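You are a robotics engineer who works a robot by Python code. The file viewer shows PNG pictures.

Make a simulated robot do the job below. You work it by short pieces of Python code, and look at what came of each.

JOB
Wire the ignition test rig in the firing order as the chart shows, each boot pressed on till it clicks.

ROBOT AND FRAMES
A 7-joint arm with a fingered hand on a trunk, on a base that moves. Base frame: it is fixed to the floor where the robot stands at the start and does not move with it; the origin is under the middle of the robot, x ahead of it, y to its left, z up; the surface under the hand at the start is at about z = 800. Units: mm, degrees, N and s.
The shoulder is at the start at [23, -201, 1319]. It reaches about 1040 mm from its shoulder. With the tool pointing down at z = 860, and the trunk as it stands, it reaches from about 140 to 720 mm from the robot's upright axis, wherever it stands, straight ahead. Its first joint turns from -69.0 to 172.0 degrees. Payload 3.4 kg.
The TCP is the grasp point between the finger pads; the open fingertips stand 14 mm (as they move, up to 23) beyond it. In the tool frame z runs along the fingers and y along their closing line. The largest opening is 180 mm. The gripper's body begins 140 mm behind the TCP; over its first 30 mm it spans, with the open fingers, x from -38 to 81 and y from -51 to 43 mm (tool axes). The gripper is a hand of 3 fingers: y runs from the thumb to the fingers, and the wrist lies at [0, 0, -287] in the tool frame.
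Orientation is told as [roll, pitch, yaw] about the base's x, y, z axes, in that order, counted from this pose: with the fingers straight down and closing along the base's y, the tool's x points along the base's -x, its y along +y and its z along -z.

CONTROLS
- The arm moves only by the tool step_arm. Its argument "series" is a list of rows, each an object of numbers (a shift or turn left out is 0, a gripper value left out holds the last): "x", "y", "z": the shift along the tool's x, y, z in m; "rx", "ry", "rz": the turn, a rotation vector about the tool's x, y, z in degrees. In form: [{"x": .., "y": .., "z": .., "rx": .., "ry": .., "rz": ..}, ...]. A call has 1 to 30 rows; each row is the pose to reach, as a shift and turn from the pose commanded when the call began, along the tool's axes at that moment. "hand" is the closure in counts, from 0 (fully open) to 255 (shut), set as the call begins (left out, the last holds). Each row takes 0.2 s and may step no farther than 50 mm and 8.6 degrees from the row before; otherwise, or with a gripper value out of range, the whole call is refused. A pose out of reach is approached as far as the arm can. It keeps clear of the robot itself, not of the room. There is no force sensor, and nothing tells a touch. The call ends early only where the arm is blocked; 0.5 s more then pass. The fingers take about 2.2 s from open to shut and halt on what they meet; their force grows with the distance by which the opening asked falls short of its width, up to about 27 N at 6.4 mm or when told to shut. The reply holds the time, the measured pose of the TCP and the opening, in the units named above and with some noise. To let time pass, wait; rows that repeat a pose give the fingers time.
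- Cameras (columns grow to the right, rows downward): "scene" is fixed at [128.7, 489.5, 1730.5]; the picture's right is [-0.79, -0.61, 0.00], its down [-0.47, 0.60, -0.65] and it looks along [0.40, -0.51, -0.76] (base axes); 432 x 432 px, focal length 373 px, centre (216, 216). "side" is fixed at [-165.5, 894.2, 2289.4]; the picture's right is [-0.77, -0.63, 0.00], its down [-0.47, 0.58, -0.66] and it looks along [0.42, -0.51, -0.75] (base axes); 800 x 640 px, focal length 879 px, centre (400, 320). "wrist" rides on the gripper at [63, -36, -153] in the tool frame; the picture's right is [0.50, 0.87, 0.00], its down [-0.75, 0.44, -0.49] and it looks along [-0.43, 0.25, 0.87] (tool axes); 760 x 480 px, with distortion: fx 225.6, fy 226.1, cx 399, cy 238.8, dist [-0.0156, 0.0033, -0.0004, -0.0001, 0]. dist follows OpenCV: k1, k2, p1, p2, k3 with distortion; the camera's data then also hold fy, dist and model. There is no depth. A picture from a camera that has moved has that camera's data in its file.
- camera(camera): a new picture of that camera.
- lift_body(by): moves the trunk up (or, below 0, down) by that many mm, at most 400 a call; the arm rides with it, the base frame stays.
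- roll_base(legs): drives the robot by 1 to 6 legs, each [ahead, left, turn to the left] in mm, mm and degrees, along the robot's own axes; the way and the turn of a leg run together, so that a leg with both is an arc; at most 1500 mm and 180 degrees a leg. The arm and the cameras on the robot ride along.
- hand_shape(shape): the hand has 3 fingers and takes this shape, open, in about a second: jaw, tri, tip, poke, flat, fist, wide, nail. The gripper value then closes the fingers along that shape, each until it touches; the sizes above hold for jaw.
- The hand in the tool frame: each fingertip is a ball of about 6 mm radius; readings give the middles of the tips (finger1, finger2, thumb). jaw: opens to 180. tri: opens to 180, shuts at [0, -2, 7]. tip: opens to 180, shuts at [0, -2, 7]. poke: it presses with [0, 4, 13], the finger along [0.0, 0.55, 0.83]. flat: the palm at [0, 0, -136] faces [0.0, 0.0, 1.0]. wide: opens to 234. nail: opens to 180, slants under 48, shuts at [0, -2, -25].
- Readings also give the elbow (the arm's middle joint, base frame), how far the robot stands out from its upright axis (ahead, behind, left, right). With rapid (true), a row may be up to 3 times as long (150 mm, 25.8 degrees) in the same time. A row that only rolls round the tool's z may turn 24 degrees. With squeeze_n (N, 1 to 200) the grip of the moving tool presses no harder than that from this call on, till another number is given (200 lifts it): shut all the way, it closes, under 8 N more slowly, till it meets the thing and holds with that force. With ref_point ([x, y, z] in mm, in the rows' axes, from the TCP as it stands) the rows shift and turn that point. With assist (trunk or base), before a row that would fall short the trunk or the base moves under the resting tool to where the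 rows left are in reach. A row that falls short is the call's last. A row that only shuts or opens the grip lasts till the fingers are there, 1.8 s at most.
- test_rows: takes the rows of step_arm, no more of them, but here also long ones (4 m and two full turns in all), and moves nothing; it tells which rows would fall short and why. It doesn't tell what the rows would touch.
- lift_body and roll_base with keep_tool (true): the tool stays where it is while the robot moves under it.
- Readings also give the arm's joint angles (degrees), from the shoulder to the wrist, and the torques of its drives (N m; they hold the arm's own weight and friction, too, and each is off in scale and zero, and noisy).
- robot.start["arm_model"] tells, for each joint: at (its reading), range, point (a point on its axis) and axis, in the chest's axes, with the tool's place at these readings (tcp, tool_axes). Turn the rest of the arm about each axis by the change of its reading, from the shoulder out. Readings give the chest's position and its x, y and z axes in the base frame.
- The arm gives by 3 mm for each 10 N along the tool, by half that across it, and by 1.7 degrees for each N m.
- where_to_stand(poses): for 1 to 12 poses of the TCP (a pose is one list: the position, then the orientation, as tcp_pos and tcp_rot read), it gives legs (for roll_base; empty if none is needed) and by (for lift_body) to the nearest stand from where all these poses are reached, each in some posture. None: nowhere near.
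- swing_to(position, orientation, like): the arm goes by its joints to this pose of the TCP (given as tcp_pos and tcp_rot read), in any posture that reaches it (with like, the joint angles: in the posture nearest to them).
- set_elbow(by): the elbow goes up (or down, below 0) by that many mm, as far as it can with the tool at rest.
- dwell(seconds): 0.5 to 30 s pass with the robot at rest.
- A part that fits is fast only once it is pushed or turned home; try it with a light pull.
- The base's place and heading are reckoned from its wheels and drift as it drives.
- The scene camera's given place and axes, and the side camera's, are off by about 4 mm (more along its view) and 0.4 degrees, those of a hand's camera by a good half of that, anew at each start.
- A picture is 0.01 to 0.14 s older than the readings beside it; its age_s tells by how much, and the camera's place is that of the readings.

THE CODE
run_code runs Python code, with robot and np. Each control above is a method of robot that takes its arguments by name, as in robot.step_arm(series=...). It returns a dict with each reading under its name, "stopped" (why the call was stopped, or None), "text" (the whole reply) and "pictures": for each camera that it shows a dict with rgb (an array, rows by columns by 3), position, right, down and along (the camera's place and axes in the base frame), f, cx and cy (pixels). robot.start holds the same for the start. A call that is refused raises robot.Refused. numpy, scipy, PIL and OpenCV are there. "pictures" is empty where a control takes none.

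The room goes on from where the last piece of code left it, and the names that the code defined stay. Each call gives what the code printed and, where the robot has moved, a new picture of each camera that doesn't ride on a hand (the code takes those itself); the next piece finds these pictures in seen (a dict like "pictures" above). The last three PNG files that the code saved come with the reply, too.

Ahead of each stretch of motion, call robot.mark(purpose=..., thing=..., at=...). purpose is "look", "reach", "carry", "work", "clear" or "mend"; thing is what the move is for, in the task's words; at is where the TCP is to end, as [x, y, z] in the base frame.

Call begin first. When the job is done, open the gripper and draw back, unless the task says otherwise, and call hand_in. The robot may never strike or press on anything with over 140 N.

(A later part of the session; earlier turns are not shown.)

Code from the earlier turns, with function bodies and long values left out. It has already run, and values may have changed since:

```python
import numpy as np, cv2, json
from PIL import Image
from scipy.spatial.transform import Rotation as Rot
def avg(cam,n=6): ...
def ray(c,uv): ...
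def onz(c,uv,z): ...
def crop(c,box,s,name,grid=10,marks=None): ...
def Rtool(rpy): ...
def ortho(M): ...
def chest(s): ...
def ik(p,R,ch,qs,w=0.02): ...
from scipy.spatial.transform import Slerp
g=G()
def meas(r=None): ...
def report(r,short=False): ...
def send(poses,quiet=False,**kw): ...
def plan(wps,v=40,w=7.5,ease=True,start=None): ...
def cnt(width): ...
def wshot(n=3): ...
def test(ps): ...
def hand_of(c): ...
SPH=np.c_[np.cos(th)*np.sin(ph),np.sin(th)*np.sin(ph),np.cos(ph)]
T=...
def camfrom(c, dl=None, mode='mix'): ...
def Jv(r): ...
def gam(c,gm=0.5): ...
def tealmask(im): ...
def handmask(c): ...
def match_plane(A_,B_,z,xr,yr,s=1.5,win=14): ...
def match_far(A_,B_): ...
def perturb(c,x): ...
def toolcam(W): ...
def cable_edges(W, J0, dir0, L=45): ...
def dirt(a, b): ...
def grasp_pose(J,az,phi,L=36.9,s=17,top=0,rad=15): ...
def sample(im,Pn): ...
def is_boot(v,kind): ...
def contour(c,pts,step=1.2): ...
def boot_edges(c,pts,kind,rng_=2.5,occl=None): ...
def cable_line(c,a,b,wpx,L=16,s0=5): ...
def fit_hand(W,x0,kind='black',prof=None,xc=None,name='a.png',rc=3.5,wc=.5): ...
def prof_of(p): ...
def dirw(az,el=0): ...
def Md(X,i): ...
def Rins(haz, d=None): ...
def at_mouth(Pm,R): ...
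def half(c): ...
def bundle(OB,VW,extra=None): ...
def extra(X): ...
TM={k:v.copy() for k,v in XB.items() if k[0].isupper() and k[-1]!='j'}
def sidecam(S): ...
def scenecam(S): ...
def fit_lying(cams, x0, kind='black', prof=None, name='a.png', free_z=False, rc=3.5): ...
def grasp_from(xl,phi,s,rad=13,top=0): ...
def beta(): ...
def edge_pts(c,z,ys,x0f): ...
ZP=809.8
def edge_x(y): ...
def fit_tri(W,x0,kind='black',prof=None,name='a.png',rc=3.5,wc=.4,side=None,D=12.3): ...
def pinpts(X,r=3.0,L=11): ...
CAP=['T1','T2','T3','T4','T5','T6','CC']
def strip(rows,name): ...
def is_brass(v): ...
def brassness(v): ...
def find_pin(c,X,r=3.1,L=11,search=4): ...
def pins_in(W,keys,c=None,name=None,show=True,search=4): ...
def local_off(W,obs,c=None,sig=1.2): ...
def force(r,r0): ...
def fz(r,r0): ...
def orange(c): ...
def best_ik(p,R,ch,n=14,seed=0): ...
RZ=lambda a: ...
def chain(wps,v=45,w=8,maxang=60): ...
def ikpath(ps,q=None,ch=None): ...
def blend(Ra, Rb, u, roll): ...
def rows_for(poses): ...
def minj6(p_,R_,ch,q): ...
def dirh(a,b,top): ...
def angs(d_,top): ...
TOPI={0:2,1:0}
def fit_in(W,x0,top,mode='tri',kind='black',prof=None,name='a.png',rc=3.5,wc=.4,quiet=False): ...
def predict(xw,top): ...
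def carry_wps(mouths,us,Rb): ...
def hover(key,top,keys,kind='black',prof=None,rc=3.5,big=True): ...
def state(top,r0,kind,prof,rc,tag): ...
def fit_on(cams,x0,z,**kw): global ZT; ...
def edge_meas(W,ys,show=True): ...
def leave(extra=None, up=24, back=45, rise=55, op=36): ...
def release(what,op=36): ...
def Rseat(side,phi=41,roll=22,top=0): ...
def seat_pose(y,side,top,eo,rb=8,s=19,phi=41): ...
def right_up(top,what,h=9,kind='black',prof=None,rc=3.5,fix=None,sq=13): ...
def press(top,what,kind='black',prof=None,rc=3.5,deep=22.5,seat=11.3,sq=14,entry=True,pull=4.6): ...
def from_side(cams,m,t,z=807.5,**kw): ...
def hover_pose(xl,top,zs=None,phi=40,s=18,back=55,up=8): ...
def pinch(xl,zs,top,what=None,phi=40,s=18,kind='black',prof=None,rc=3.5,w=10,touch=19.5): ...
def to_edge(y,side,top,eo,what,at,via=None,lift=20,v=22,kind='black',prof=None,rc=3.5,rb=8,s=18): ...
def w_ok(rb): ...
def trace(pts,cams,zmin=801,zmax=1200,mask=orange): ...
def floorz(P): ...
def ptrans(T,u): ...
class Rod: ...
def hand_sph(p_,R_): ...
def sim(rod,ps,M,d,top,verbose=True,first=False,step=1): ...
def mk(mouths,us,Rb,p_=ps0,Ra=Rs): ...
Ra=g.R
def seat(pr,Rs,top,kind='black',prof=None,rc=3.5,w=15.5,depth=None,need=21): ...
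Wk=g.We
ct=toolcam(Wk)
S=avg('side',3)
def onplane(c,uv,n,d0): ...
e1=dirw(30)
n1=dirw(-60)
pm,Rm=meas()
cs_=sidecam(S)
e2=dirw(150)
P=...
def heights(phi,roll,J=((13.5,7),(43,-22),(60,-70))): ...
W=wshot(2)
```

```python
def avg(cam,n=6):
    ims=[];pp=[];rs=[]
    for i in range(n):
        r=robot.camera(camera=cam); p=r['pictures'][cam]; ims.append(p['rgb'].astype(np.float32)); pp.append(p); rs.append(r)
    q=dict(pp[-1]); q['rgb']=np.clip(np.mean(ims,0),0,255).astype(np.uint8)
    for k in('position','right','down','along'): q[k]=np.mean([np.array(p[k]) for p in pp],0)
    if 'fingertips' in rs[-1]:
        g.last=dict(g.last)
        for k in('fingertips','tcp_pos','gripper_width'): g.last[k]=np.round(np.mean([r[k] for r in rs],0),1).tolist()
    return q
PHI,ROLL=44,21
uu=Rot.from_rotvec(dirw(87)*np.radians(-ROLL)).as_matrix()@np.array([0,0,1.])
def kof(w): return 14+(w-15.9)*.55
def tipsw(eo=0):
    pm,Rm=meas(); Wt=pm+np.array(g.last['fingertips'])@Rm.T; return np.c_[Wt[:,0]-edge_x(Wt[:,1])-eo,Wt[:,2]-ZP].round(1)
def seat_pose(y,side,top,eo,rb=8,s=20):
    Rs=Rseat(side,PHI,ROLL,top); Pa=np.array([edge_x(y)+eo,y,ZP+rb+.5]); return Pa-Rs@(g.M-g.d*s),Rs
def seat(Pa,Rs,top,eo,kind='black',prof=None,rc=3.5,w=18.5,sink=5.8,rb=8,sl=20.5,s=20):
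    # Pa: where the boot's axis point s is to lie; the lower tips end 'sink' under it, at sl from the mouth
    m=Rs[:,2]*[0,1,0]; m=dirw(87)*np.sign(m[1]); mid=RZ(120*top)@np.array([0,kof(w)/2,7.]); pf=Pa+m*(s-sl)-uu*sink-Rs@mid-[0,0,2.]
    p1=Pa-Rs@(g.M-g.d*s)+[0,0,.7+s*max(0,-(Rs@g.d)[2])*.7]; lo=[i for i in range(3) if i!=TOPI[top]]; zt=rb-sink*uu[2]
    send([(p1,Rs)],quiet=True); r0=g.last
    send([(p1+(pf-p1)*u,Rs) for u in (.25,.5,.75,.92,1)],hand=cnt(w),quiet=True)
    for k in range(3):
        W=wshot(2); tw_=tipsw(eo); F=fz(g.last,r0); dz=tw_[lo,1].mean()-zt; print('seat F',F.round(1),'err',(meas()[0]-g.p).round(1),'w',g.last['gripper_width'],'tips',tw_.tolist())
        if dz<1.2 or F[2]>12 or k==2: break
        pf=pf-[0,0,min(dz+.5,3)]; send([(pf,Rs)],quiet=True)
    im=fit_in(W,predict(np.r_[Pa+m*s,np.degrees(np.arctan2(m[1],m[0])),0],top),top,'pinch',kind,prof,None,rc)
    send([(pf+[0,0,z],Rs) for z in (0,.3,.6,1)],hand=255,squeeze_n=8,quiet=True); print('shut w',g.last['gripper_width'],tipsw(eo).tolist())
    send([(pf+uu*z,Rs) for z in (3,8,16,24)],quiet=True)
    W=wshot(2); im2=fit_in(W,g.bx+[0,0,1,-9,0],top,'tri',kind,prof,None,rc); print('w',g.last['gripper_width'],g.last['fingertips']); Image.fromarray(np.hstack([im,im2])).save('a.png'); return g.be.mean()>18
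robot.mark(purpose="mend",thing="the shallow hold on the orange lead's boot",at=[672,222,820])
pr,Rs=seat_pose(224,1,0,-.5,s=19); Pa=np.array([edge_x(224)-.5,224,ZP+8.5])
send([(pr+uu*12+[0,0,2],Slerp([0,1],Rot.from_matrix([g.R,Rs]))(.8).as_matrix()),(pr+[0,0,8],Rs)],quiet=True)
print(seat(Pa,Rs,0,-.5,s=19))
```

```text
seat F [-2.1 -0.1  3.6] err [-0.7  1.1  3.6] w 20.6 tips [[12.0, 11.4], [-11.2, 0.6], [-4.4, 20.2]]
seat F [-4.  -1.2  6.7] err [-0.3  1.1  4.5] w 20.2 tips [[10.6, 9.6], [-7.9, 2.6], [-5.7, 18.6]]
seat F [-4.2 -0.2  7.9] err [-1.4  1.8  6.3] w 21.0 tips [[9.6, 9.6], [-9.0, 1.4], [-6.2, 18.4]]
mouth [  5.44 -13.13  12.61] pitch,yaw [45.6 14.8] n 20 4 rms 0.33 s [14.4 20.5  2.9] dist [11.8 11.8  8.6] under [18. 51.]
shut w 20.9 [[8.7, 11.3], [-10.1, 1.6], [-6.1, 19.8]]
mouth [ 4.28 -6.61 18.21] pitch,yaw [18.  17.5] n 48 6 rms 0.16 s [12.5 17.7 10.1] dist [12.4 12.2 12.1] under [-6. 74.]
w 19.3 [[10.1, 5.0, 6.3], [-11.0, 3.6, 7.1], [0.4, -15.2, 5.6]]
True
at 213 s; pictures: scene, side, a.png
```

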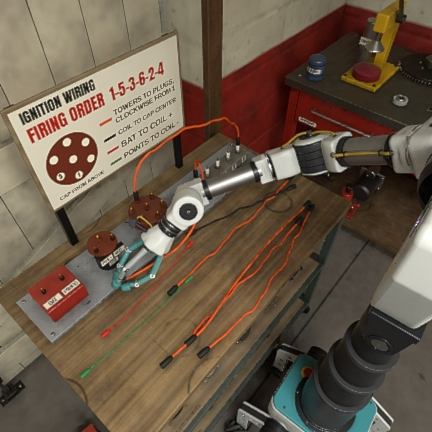

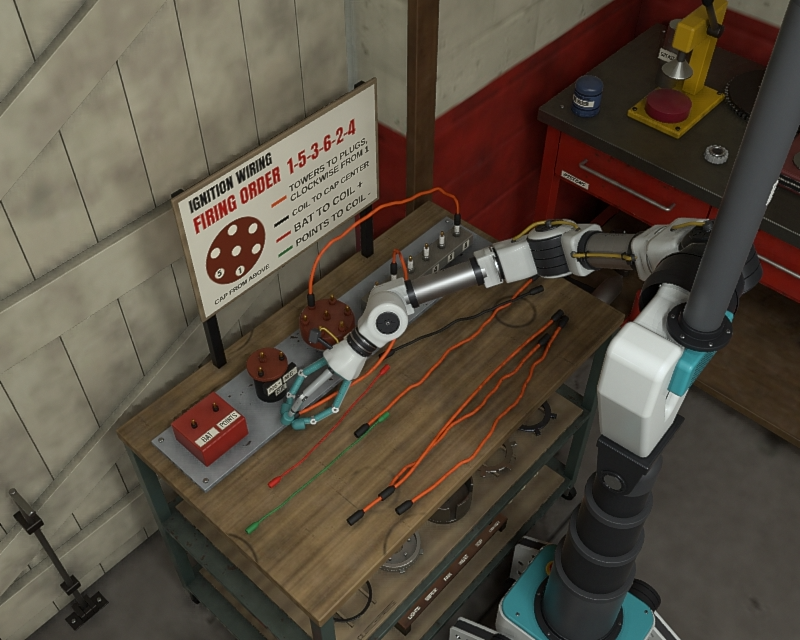

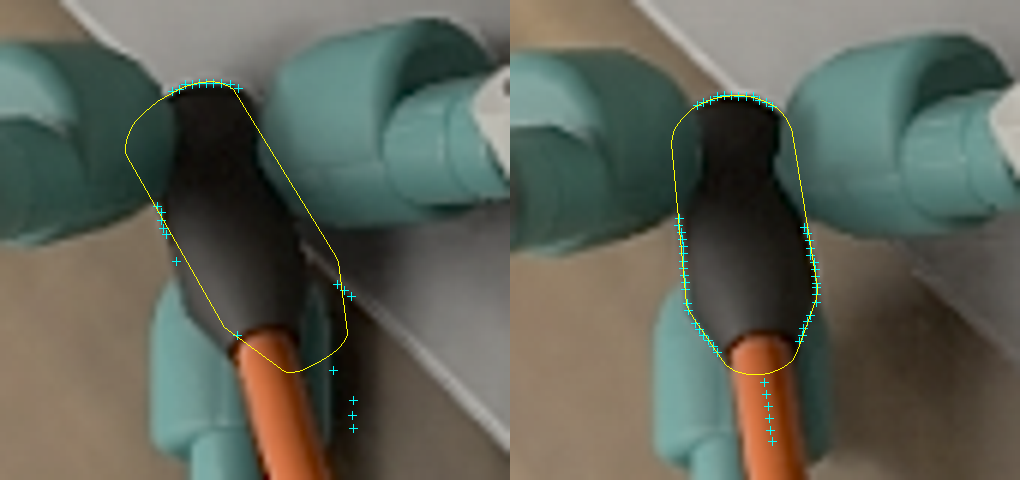

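```python
def gaps():
    tp=np.array(g.last['fingertips']); rv=(tp-g.M)-np.outer((tp-g.M)@g.d,g.d); ru=rv/np.linalg.norm(rv,axis=1)[:,None]; a=np.cross(g.d,ru[0]); an=np.sort(np.degrees(np.arctan2(ru@a,ru@ru[0]))%360 *(np.arange(3)>0))
    return np.diff(np.r_[an,360]).round()
def Rv(faz,top,d=None):
    # boot axis straight down, the top finger toward azimuth faz
    d=g.d if d is None else d; h=RZ(120*top)@np.array([0,-1.,0]); h=h-d*(h@d); h/=np.linalg.norm(h); H=dirw(faz); D=np.array([0,0,-1.])
    return np.array([D,H,np.cross(D,H)]).T@np.array([d,h,np.cross(d,h)])
print(gaps())
robot.mark(purpose="carry",thing="the orange lead's boot to the tower for plug 2",at=[769,-20,928])
Rb=Rv(147,0,dirh(17,11,0)); T_=TM['T2']+[1,0,1]
wps=carry_wps([(664,236,880),(680,170,950),(728,58,965),T_+[-4,5,35],T_+[0,0,27]],[.12,.48,.85,1,1],Rb)
ps=plan(wps,32,6.5); print(len(ps)); rr=test(ps+[(ps[-1][0]-[0,0,50],Rb)])
if 'every row' in rr['text']:
    r=send(ps); W=hover('T2',0,CAP); print(gaps())
```

```text
[113. 117. 131.]
16
every row is in reach
fingertips at the last pose, as now bent (base frame): [[780.0, -17.0, 911.0], [767.0, -33.0, 913.0], [759.0, -14.0, 907.0]]
t 216.9 pos [772.3 -21.6 968.6] err [ 1.9 -1.   2.2] rot [-0.1 -0.  -0. ] w 17.1 stop None
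  q [88.9, -4.0, -102.0, 29.4, -100.5, 87.0, -110.4] tau [29.79, 0.65, 5.1, 0.59, 0.47, -0.11, 0.13] elbow [456.7, -143.1, 1303.1] tips [[8.4, 5.6, 6.2], [-9.4, 5.3, 6.2], [0.1, -13.8, 5.7]] chest [57.0, -2.1, 1319.2]
mouth [ 2.44 -5.01 19.9 ] pitch,yaw [13.5  9.3] n 39 6 rms 0.17 s [14.6 17.4 12. ] dist [11.  11.4 11.9] under [ 6. 71.]
  T1 [0.76 2.68] 0.81 -0.19;  T2 [0.89 1.05] 0.87 0.18;  T3 [1.83 1.77] 0.97 -0.04;  T4 [0.95 0.54] 0.68 0.48;  T5 [2.54 2.85] 0.81 -0.2;  CC [1.64 2.53] 0.85 -0.08;
off [ 0.79 -1.32  0.38] mouth-target [ 1.6  -2.08 27.96] axis [ 0.031 -0.061 -0.998]
[103. 125. 132.]
at 217 s; pictures: scene, side, a.png
```

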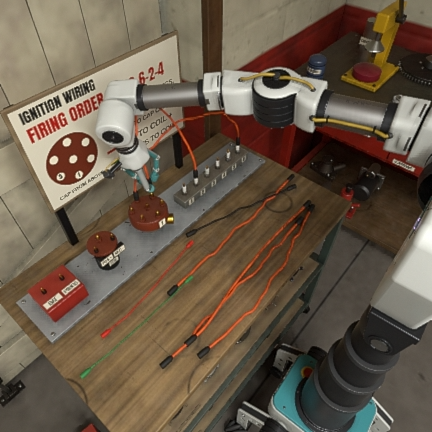

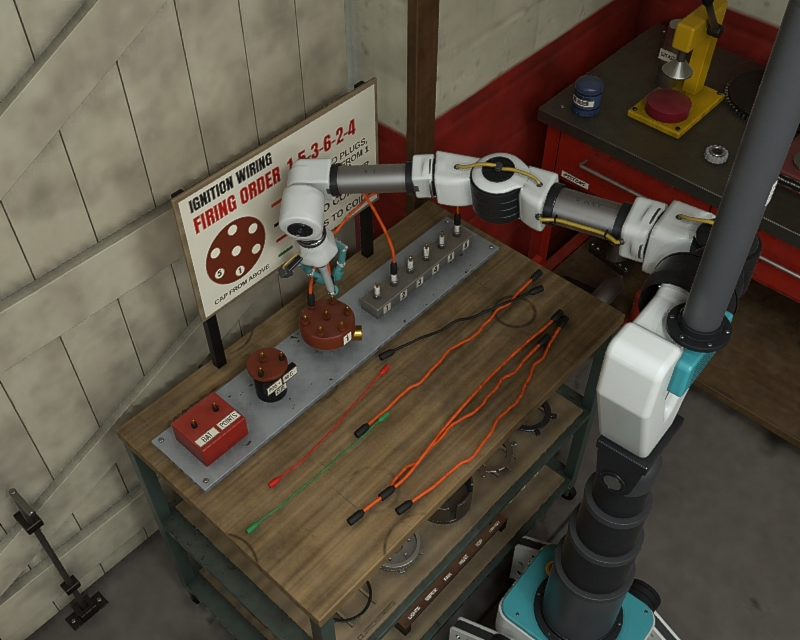

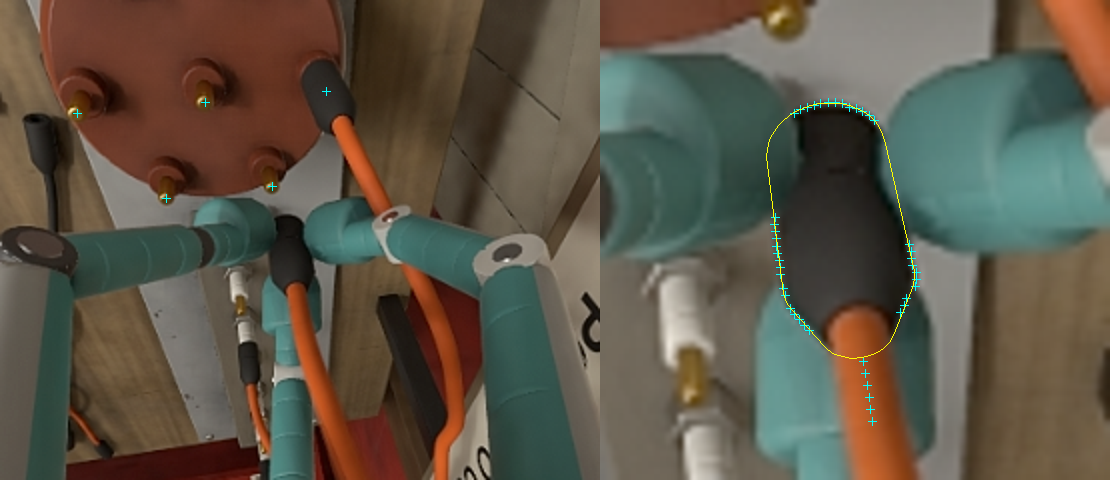

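```python
what="orange lead's boot onto the cap tower for plug 2"
t=right_up(0,what,sq=12)
if t<6 and np.linalg.norm((g.mo-g.tgt)[:2])<4: print(press(0,what))
```

```text
mouth [ 1.83 -3.17 18.47] pitch,yaw [8.2 7.4] n 37 6 rms 0.25 s [14.4 15.1 10.3] dist [11.7 11.4 11.8] under [15. 71.]
mouth-target [ 0.82 -0.85 11.61] axis [ 0.066 -0.086 -0.994]
at 219 s; pictures: scene, side, b.png
```

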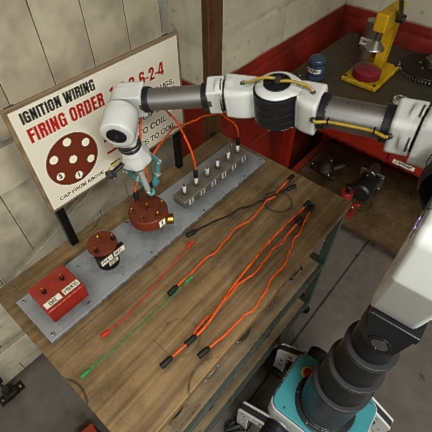

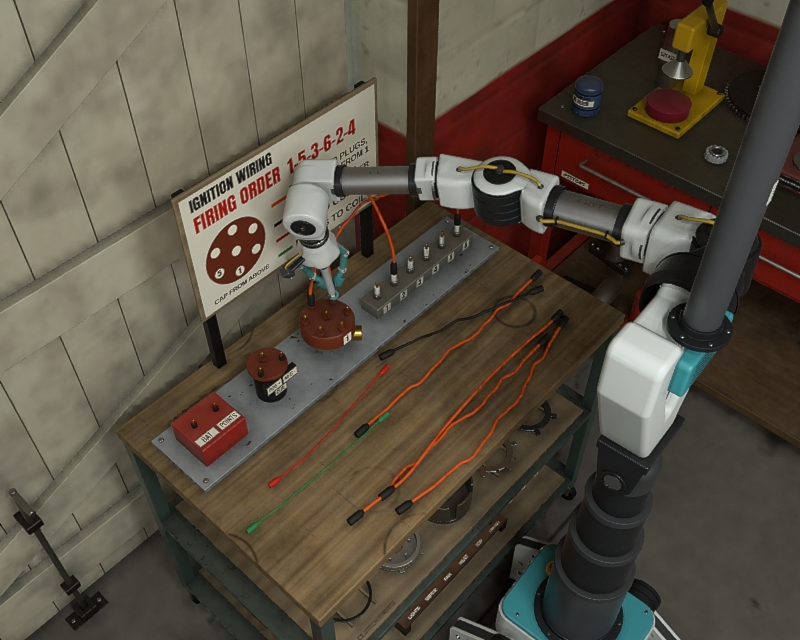

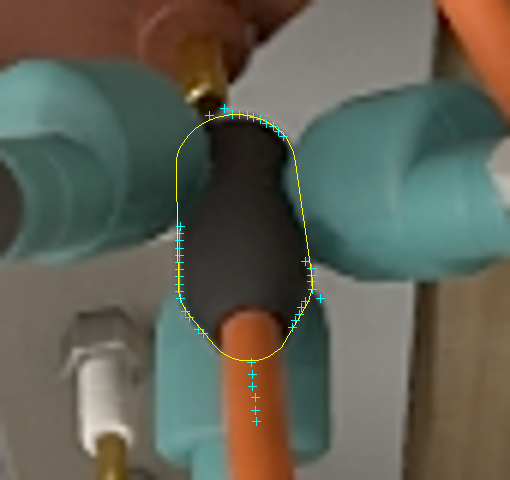

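```python
def press(top,what,kind='black',prof=None,rc=3.5,deep=22.5,seat=11.3,sq=14,entry=True,pull=4.4,ent=4):
    g.ims=[]
    if entry:
        v=g.R@g.d; ax=np.cross(v,[0,0,-1.]); an=np.arcsin(np.linalg.norm(ax)); ax/=np.linalg.norm(ax); Rq=lambda u:Rot.from_rotvec(ax*an*u).as_matrix()@Ra_; Ra_=g.R
        T=g.p+g.R@g.M+(g.tgt-g.mo); h=g.mo[2]-g.tgt[2]; g.RA=Rq(1); g.pA=T-g.RA@g.M
        robot.mark(purpose="work",thing=what,at=list((g.pA-[0,0,seat]).round()))
        zs=(h*.72,h*.4,5.5,3.5) if h>16 else (h*.5+2.5,4.5,3.5)
        send([at_mouth(T+[0,0,z],Rq(min(1,(i+1)/2))) for i,z in enumerate(zs)],hand=255,squeeze_n=sq,quiet=True); g.r0=g.last
        send([(g.pA-[0,0,z],g.RA) for z in (0,ent)],quiet=True); F,mo=state(top,g.r0,kind,prof,rc,'in')
        if F[2]>6.5 or mo[2]>.5: print('NOT IN'); Image.fromarray(np.hstack(g.ims)).save('a.png'); return False
    send([(g.pA-[0,0,z],g.RA) for z in np.linspace(8,deep,5)],quiet=True); F,mo=state(top,g.r0,kind,prof,rc,'home')
    if mo[2]>-seat+2.6: print('NOT HOME'); Image.fromarray(np.hstack(g.ims)).save('a.png'); return False
    n0=-(g.p[2]-g.pA[2])-(meas()[0]-g.p)[2]+1; g.n0=n0
    send([(g.pA-[0,0,z],g.RA) for z in ((deep+n0)/2,n0-1.5,n0-1.5-pull)],quiet=True); F,mo=state(top,g.r0,kind,prof,rc,'pull')
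    Image.fromarray(np.hstack(g.ims)).save('a.png'); return F[2]<-4 and mo[2]<-seat+3
print(press(0,what))
```

```text
in err [ 2.4 -0.3  7.1] F [-0.2  0.1  8. ] mouth [ 2.4 -0.9  2.1] M [ 1.3 -2.  17.8] [ 6. 11.] w 16.3 rms 0.18 41
NOT IN
False
at 221 s; pictures: scene, side, a.png
```

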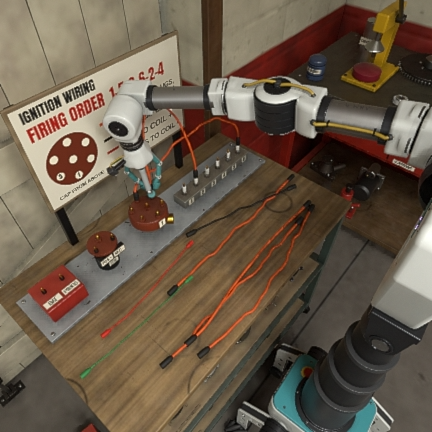

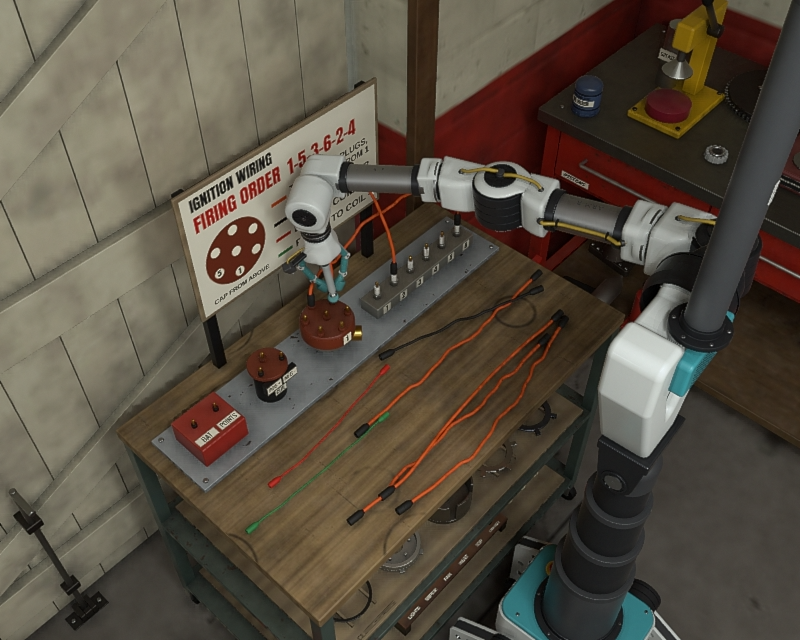

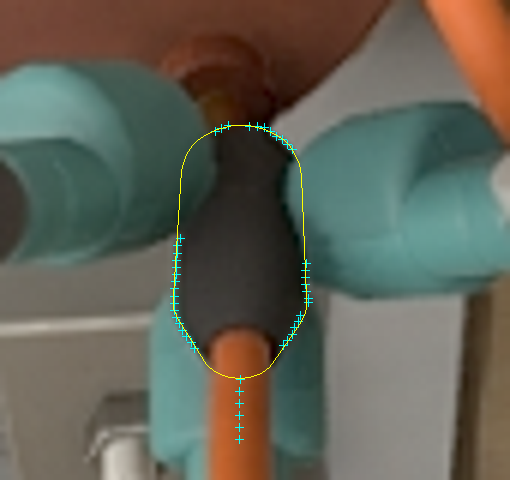

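```python
def aim(key,top,keys,kind='black',prof=None,rc=3.5,name='b.png'):
    W=wshot(2); im=fit_in(W,g.bx,top,'tri',kind,prof,name,rc); c=camfrom(W); obs,ims=pins_in(W,[k for k in keys if k not in g.done],c)
    if len(obs)>=2 or key in obs: g.tgt=TM[key]+local_off(W,obs,c,sig=2)
    g.mo=(W['tp']+W['cp'])/2+W['tR']@g.M; g.W2=W; print('tgt off',(g.tgt-TM[key]).round(2),'mouth-target',(g.mo-g.tgt).round(2),'axis',(W['tR']@g.d).round(3))
robot.mark(purpose="mend",thing=what,at=list((g.pA+[-2,1,5]).round()))
send([(g.pA+[0,0,1],g.RA),(g.pA+[-1.6,.6,4.5],g.RA)],quiet=True)
aim('T2',0,CAP)
```

```text
mouth [ 1.35 -1.83 18.83] pitch,yaw [ 4.9 11.1] n 37 6 rms 0.22 s [14.4 14.5 12.1] dist [11.  10.8 11.5] under [-4. 88.]
  T1 [1.23 0.67] 0.83 -0.35;  T3 [ 1.31 -0.02] 0.97 -0.08;  T5 [1.76 1.83] 0.72 -0.33;  CC [1.02 0.65] 0.75 -0.05;
tgt off [ 0.7  -0.57 -0.08] mouth-target [ 0.62 -1.09  4.07] axis [ 0.091  0.021 -0.996]
at 222 s; pictures: scene, side, b.png
```

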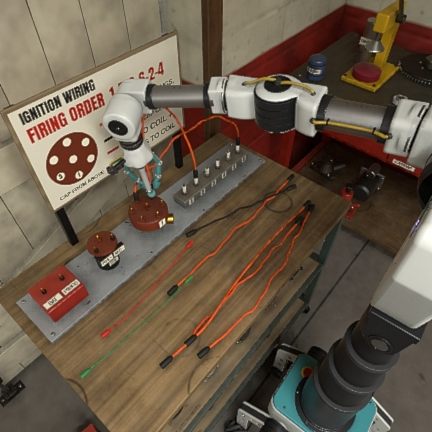

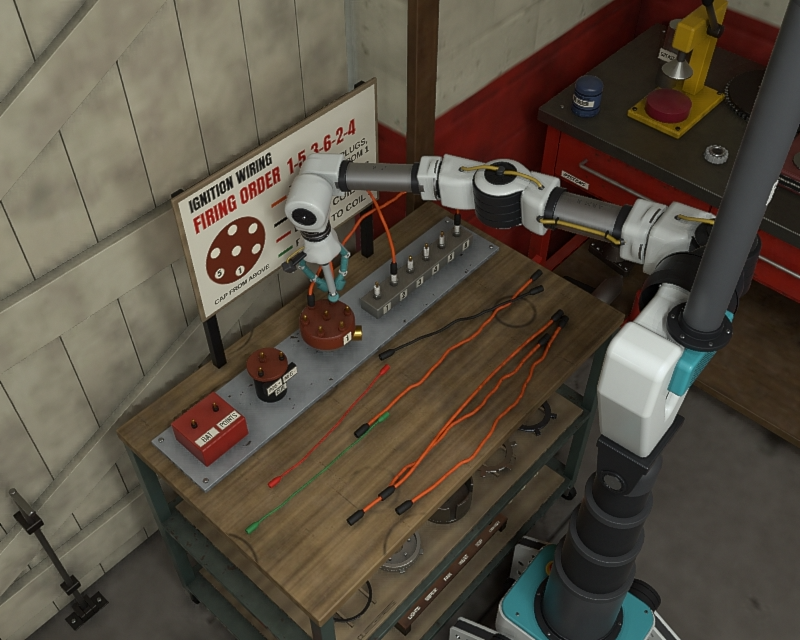

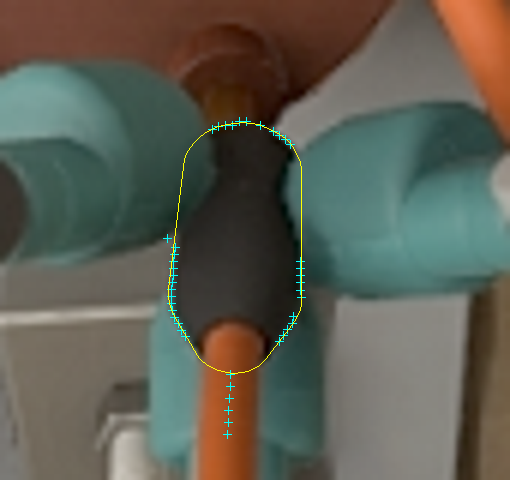

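```python
def own(W,key,keys,gain=.8):
    c=camfrom(W); obs,_=pins_in(W,[k for k in keys if k not in g.done],c,show=False)
    if key in obs and len(obs)>=3:
        off=local_off(W,{k:v for k,v in obs.items() if k!=key},c,sig=2); dl_=onz(c,obs[key],TM[key][2]+off[2])-(TM[key]+off); print('own shift',dl_.round(2)); TM[key]=TM[key]+gain*dl_; return gain*dl_
    return np.zeros(3)
g.tgt=g.tgt+own(g.W,'T2',CAP,1.0); print(g.mo-g.tgt)
print(press(0,what))
```

```text
own shift [-0.25  0.95  0.  ]
[ 0.86771438 -2.04340899  4.07301322]
in err [ 1.7 -1.3  5.1] F [-0.7  0.   2.3] mouth [ 0.4 -1.3  0.8] M [ 1.1 -1.7 18.1] [3. 9.] w 15.9 rms 0.26 37
NOT IN
False
at 225 s; pictures: scene, side, a.png
```

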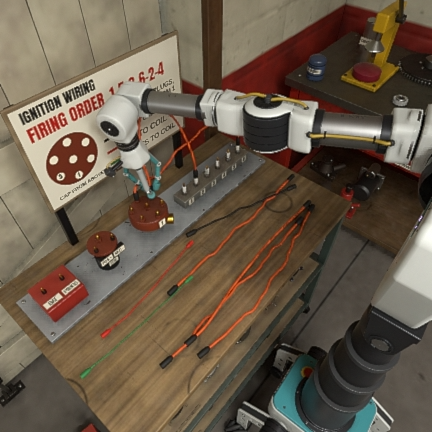

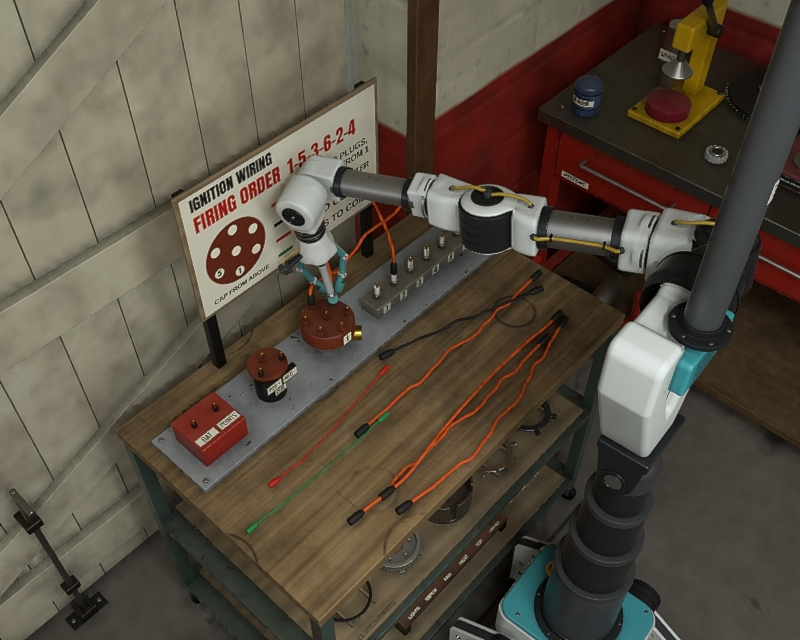

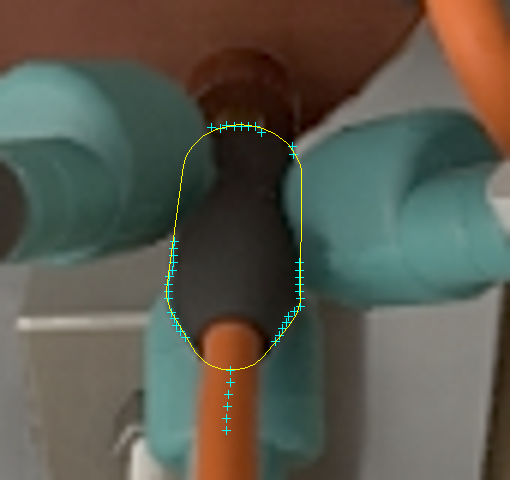

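```python
g.ims=[]; send([(g.pA-[0,0,7.5],g.RA)],quiet=True); F,mo=state(0,g.r0,'black',None,3.5,'in')
if F[2]<6.5 and mo[2]<-1.3:
    g.pA=g.pA-[0,0,1.5]; print(press(0,what,entry=False))
else: Image.fromarray(np.hstack(g.ims)).save('a.png')
```

```text
in err [ 1.3 -0.2  6.4] F [-0.3 -0.8  3.9] mouth [ 0.2  0.  -0.3] M [ 1.2 -1.5 17. ] [ 2. 10.] w 15.9 rms 0.31 30
at 226 s; pictures: scene, side, a.png
```

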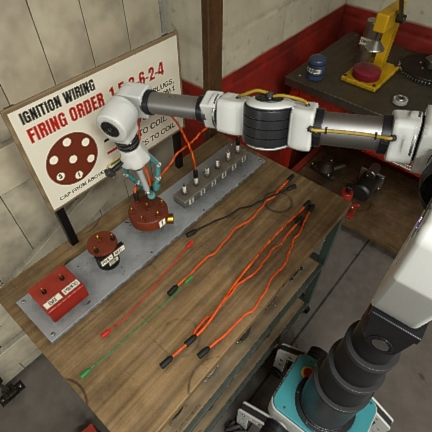

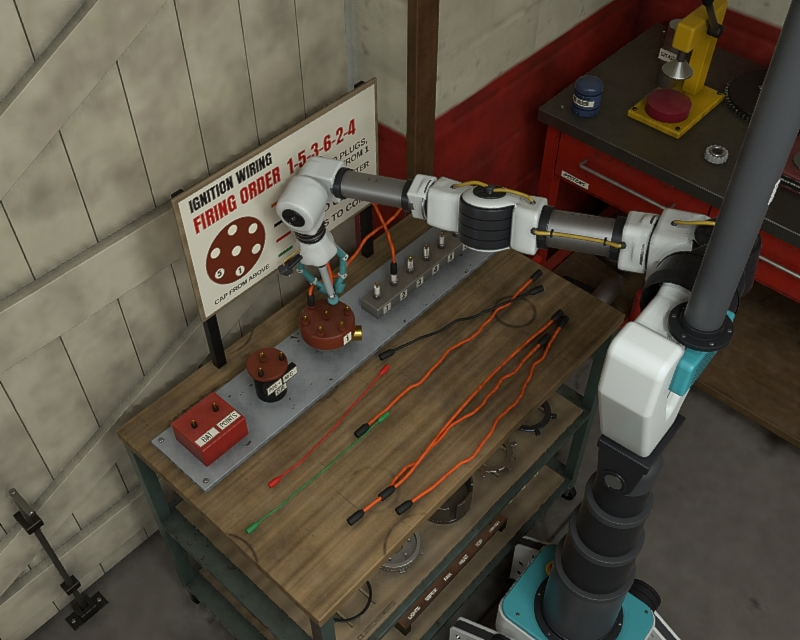

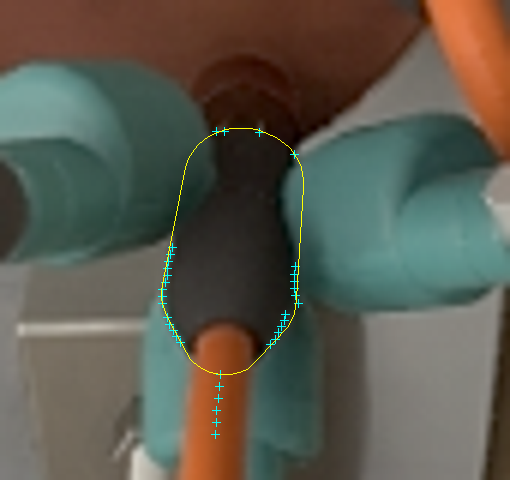

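```python
W=wshot(3); report(g.last); crop(gam(W,.7),(290,90,590,360),4,'w.png',grid=20); S=avg('side',3); crop(S,(270,190,420,350),6,'s.png',grid=20)
Cc=avg('scene',3); crop(Cc,(100,110,210,240),7,'c.png',grid=20)
pm,Rm=meas(); print((Rm@g.d).round(3), Rm[:,2].round(2))
for a in (30,150,270): print(a,[(pm+Rm@(dirw(a)*rr_+[0,0,z])).round() for rr_,z in ((22,5),(41,-22),(57,-70))])
```

```text
t 225.5 pos [770.  -17.6 935.2] err [ 1.3 -0.2  6.4] rot [ 0.4 -2.4 -0.1] w 15.9 stop None
  q [82.9, -12.6, -76.9, 3.0, -116.4, 86.4, -128.9] tau [23.26, -5.28, 3.26, 3.26, 1.67, -0.15, -0.08] elbow [436.8, -85.9, 1279.5] tips [[2.5, 10.2, 4.1], [-10.9, 3.0, 7.2], [-0.2, -12.2, 5.9]] chest [54.4, -3.1, 1322.8]
[ 0.074 -0.038 -0.997] [ 0.   -0.2  -0.98]
30 [array([790.,  -9., 928.]), array([807.,   4., 953.]), array([821.,  21., 999.])]
150 [array([768., -40., 935.]), array([767., -53., 965.]), array([ 766.,  -59., 1015.])]
270 [array([752.,  -6., 928.]), array([736.,   9., 952.]), array([723.,  28., 997.])]
at 226 s; pictures: w.png, s.png, c.png
```

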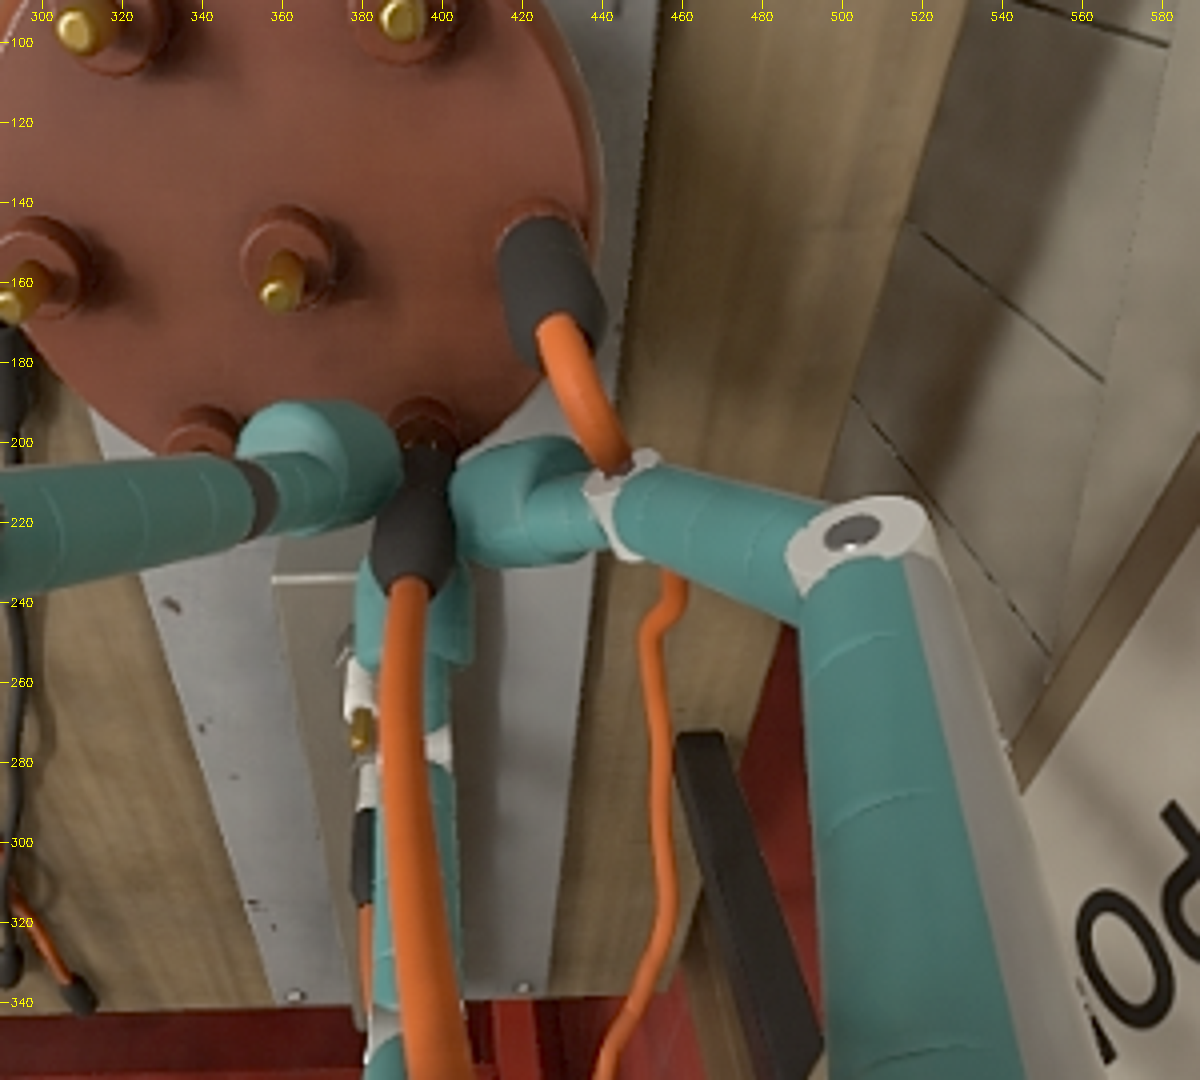

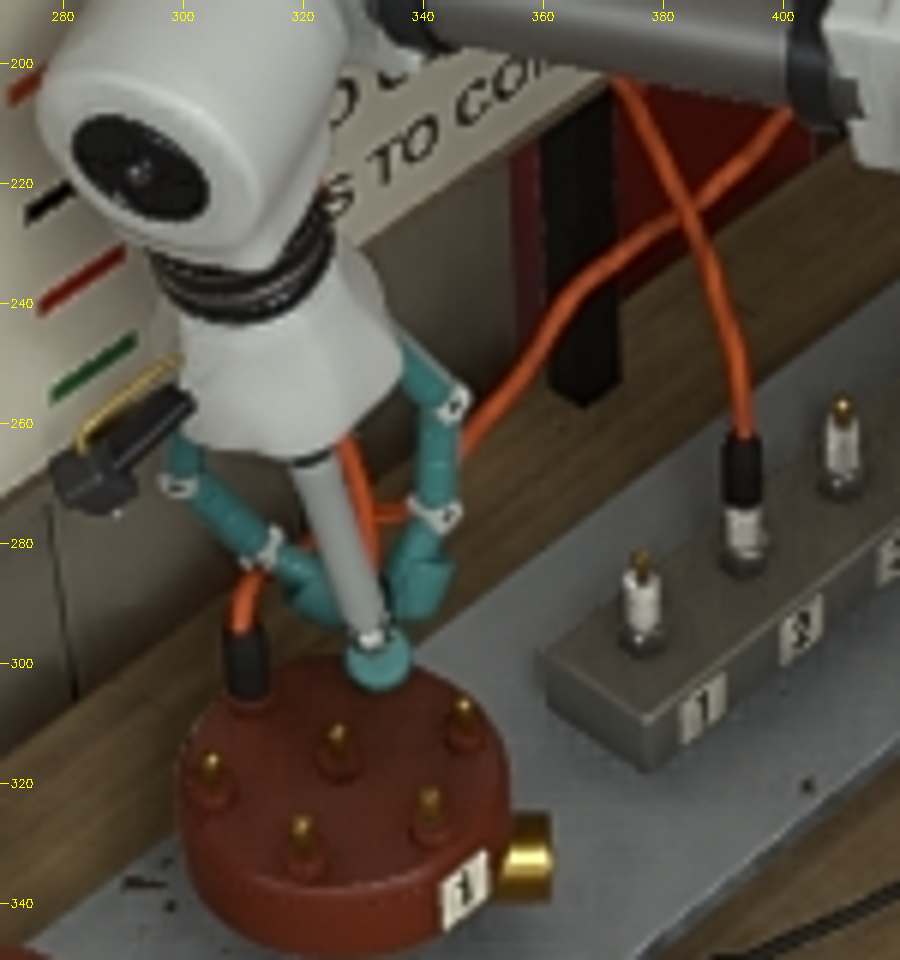

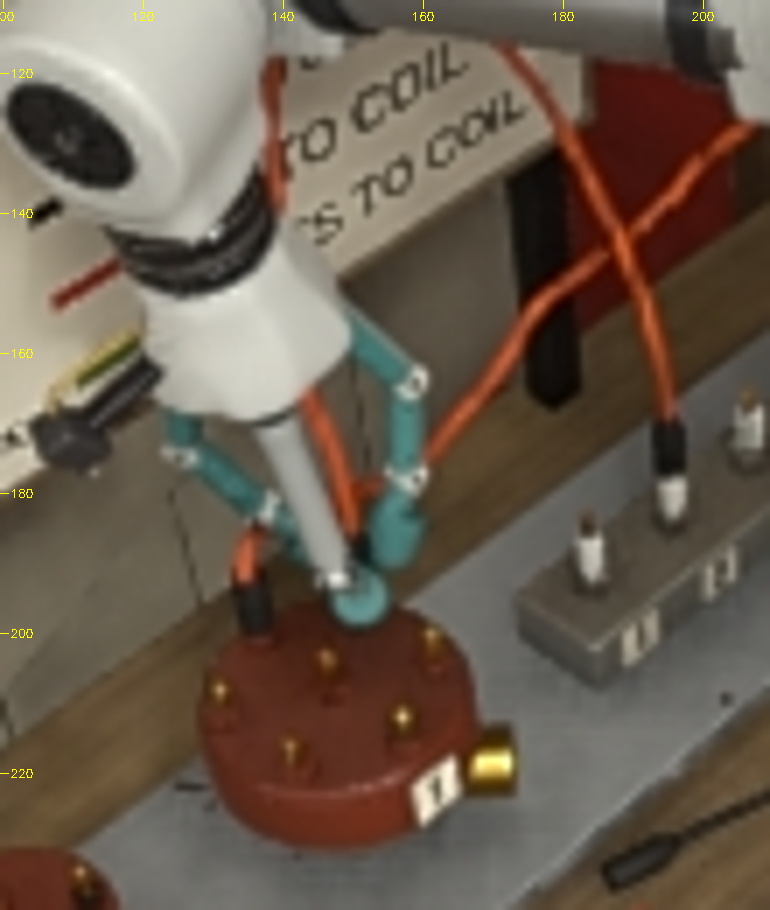

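```python
robot.mark(purpose="mend",thing=what,at=list((g.tgt+[0,0,28]).round()))
zt=-np.array([*(np.sin(np.radians(6))*dirw(85))[:2],np.cos(np.radians(6))])
h=dirw(97); h=h-zt*(h@zt); h/=np.linalg.norm(h); Rn=np.array([np.cross(-h,zt),-h,zt]).T
Mx=np.array([1.6,-2.8,18.6]); Sf=Slerp([0,1],Rot.from_matrix([g.R,Rn]))
ps=[(g.p+[0,0,7],g.R),(g.p+[0,0,15],g.R),(g.p+[-2,0,24],Sf(.04).as_matrix())]+[(g.tgt+[-4*(1-u),0,10+12*np.sin(np.pi*(.3+.7*u))**2]-Sf(u).as_matrix()@Mx,Sf(u).as_matrix()) for u in (.17,.32,.47,.62,.76,.89,1)]
rr=test(ps+[(ps[-1][0]-[0,0,33],Rn)])
if 'every row' in rr['text']:
    r=send(ps,hand=255,squeeze_n=12); g.bx=np.r_[Mx,7,8]; aim('T2',0,CAP); print(gaps()); crop(gam(g.W2,.7),(290,90,590,360),3,'w.png',grid=20)
```

```text
every row is in reach
fingertips at the last pose, as now bent (base frame): [[770.0, -31.0, 914.0], [756.0, -26.0, 910.0], [766.0, -9.0, 909.0]]
t 228.2 pos [766.8 -21.4 948.9] err [-1.4 -1.2  1.6] rot [ 0.5 -2.1 -0.1] w 15.5 stop None
  q [80.5, 1.6, -73.8, 29.2, -114.4, 89.9, -70.4] tau [32.24, -1.43, 5.83, 3.48, 1.1, -0.11, 0.1] elbow [449.8, -182.6, 1263.7] tips [[4.3, 9.0, 4.7], [-11.9, 3.6, 7.7], [0.3, -12.8, 6.3]] chest [56.7, -3.1, 1320.7]
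mouth [ 1.19 -1.95 19.59] pitch,yaw [ 4.  11.2] n 27 6 rms 0.3 s [14.7 14.5 12.4] dist [11.6 11.5 11.9] under [-12.  86.]
  T3 [ 2.54 -0.72] 0.97 -0.02;  T4 [ 1.97 -0.93] 0.71 0.17;  CC [ 1.4  -1.04] 0.79 -0.21;
tgt off [ 1.2  -1.   -0.93] mouth-target [-0.81 -0.97 10.8 ] axis [ 0.211 -0.002 -0.978]
[ 97. 122. 141.]
at 228 s; pictures: scene, side, b.png, w.png
```

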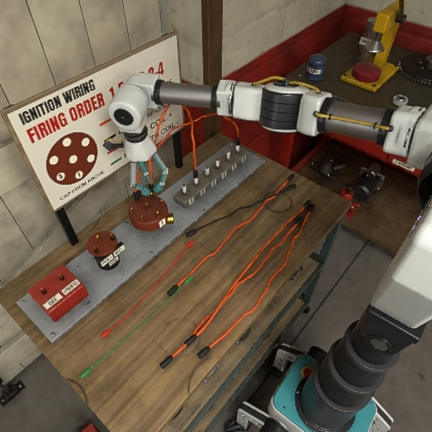

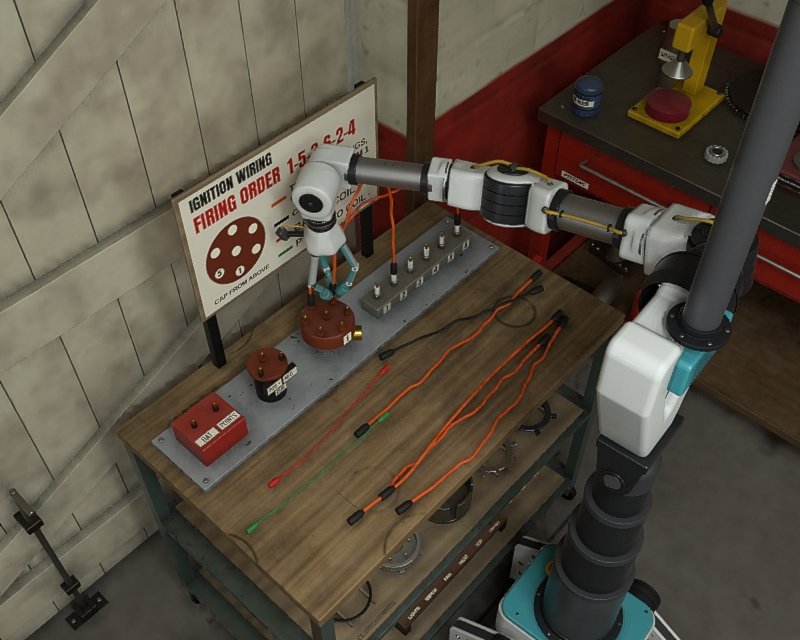

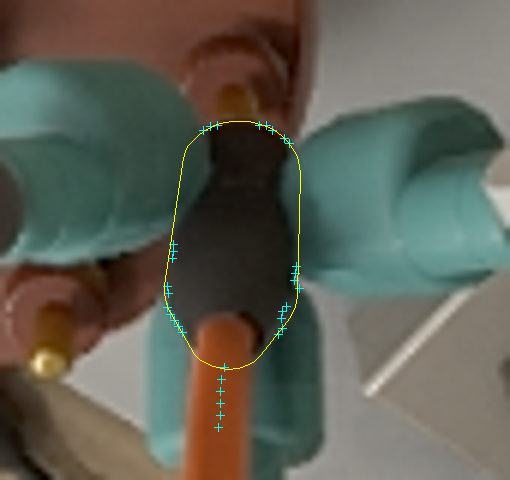

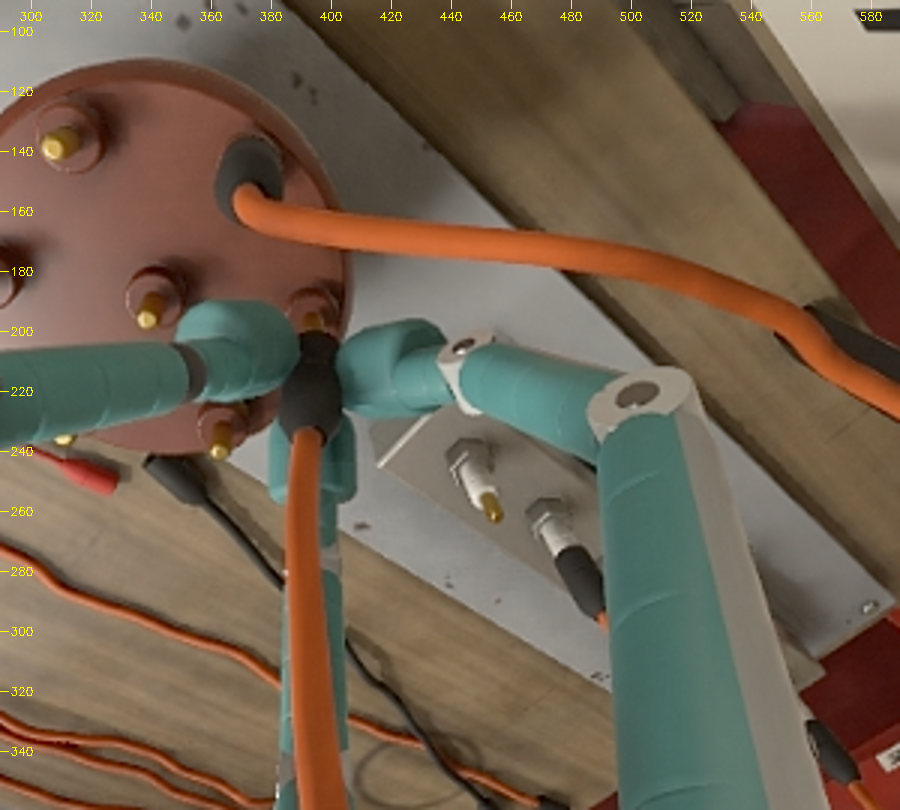

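```python
def resync(n=4):
    rs=[robot.camera(camera='wrist') for i in range(n)]; pm=np.mean([r['tcp_pos'] for r in rs],0); Rm=Rot.from_matrix([Rtool(r['tcp_rot']) for r in rs]).mean().as_matrix()
    g.p=pm-[0,0,.8]; g.R=Rm
resync(2); g.bx=np.r_[g.M,4,11]; aim('T2',0,CAP,name=None)
T=g.p+g.R@g.M+(g.tgt-g.mo); Ra=g.R
for a in (4.5,3.5,2.5,1.5):
    Rn=Rot.from_rotvec(np.radians([0,a,0])).as_matrix()@Ra; pA_=T-Rn@g.M
    w_=pA_-[0,0,22]-Rn[:,2]*287; q,e=ik(pA_+[2.5,0,-22],Rn,chest(g.last),np.array(g.last['joint angles']))
    print(a,(Rn@g.d).round(3),w_.round(),q.round(),round(e,1))
    if e<.5 and q[3]>11: break
g.pA,g.RA=pA_,Rn; g.ims=[]
robot.mark(purpose="work",thing=what,at=list((g.pA-[0,0,11]).round()))
send([at_mouth(T+[0,0,7],Slerp([0,1],Rot.from_matrix([Ra,Rn]))(.7).as_matrix()),(g.pA+[0,0,4.5],Rn),(g.pA+[0,0,3.5],Rn)],hand=255,squeeze_n=13,quiet=True); g.r0=g.last
send([(g.pA-[0,0,z],Rn) for z in (0,4.5)],quiet=True); F,mo=state(0,g.r0,'black',None,3.5,'in')
if F[2]<6 and mo[2]<-1:
    g.pA=g.pA+[2.2,0,0]; print(press(0,what,entry=False))
else: Image.fromarray(np.hstack(g.ims)).save('a.png')
```

```text
Traceback (most recent call last):
  File "code125", line 5, in <module>
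    resync(2); g.bx=np.r_[g.M,4,11]; aim('T2',0,CAP,name=None)
    ~~~~~~^^^
  File "code125", line 3, in resync
    rs=[robot.camera(camera='wrist') for i in range(n)]; pm=np.mean([r['tcp_pos'] for r in rs],0); Rm=Rot.from_matrix([Rtool(r['tcp_rot']) for r in rs]).mean().as_matrix()
                                                                     ~^^^^^^^^^^^
KeyError: 'tcp_pos'
at 228 s; pictures: none, as the robot has not moved
```

```python
def resync(n=3):
    W=wshot(n); hp,hR=hand_of(W); pm,Rm=meas(); g.p=(hp+pm)/2-[0,0,.8]; g.R=ortho(hR+Rm); print('resync',(hp-pm).round(1))
resync(2); g.bx=np.r_[g.M,4,11]; aim('T2',0,CAP,name=None)
T=g.p+g.R@g.M+(g.tgt-g.mo); Ra=g.R
for a in (4.5,3.5,2.5,1.5):
    Rn=Rot.from_rotvec(np.radians([0,a,0])).as_matrix()@Ra; pA_=T-Rn@g.M
    w_=pA_-[0,0,22]-Rn[:,2]*287; q,e=ik(pA_+[2.5,0,-22],Rn,chest(g.last),np.array(g.last['joint angles']))
    print(a,(Rn@g.d).round(3),w_.round(),q.round(),round(e,1))
    if e<.5 and q[3]>11: break
g.pA,g.RA=pA_,Rn; g.ims=[]
robot.mark(purpose="work",thing=what,at=list((g.pA-[0,0,11]).round()))
send([at_mouth(T+[0,0,7],Slerp([0,1],Rot.from_matrix([Ra,Rn]))(.7).as_matrix()),(g.pA+[0,0,4.5],Rn),(g.pA+[0,0,3.5],Rn)],hand=255,squeeze_n=13,quiet=True); g.r0=g.last
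send([(g.pA-[0,0,z],Rn) for z in (0,4.5)],quiet=True); F,mo=state(0,g.r0,'black',None,3.5,'in')
if F[2]<6 and mo[2]<-1:
    g.pA=g.pA+[2.2,0,0]; print(press(0,what,entry=False))
else: Image.fromarray(np.hstack(g.ims)).save('a.png')
```

```text
resync [0.  1.8 0.3]
mouth [ 1.23 -2.01 19.67] pitch,yaw [ 3.8 11.1] n 30 6 rms 0.27 s [14.8 14.6 12.6] dist [11.7 11.6 11.7] under [-12.  85.]
  T3 [2.1  0.32] 0.97 -0.01;  T4 [1.65 0.44] 0.57 0.07;  CC [ 1.16 -0.09] 0.75 -0.17;
tgt off [ 0.66 -1.18  0.18] mouth-target [-0.95 -0.88 10.06] axis [ 0.209 -0.006 -0.978]
4.5 [ 0.13  -0.007 -0.991] [ 784.    8. 1202.] [  79.   -9.  -25.    7. -162.   88.  -84.] 5.2
3.5 [ 0.148 -0.007 -0.989] [ 779.    8. 1202.] [  79.   -9.  -25.    7. -162.   87.  -84.] 1.5
2.5 [ 0.165 -0.007 -0.986] [ 774.    8. 1202.] [  80.   -7.  -72.    8. -115.   85.  -81.] 0.0
1.5 [ 0.182 -0.007 -0.983] [ 768.    8. 1202.] [  79.   -4.  -73.   16. -115.   86.  -77.] 0.0
in err [-1.1 -1.9  2.3] F [ 0.8 -1.   5.1] mouth [-0.5 -1.9 -1.7] M [ 1.8 -1.4 18.9] [-0. 12.] w 15.6 rms 0.29 30
home err [-1.2 -0.7  9.9] F [-2.6 -0.8 12.7] mouth [-1.2 -0.2 -9.9] M [-0.9 -2.  16.7] [  4. -18.] w 16.2 rms 0.33 7
pull err [-2.2 -0.5 -4. ] F [ -2.4   0.  -10.3] mouth [ -5.4   1.6 -19.9] M [-3.6 -5.1 27.4] [  9. -15.] w 15.2 rms 0.26 7
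True
at 234 s; pictures: scene, side, a.png
```

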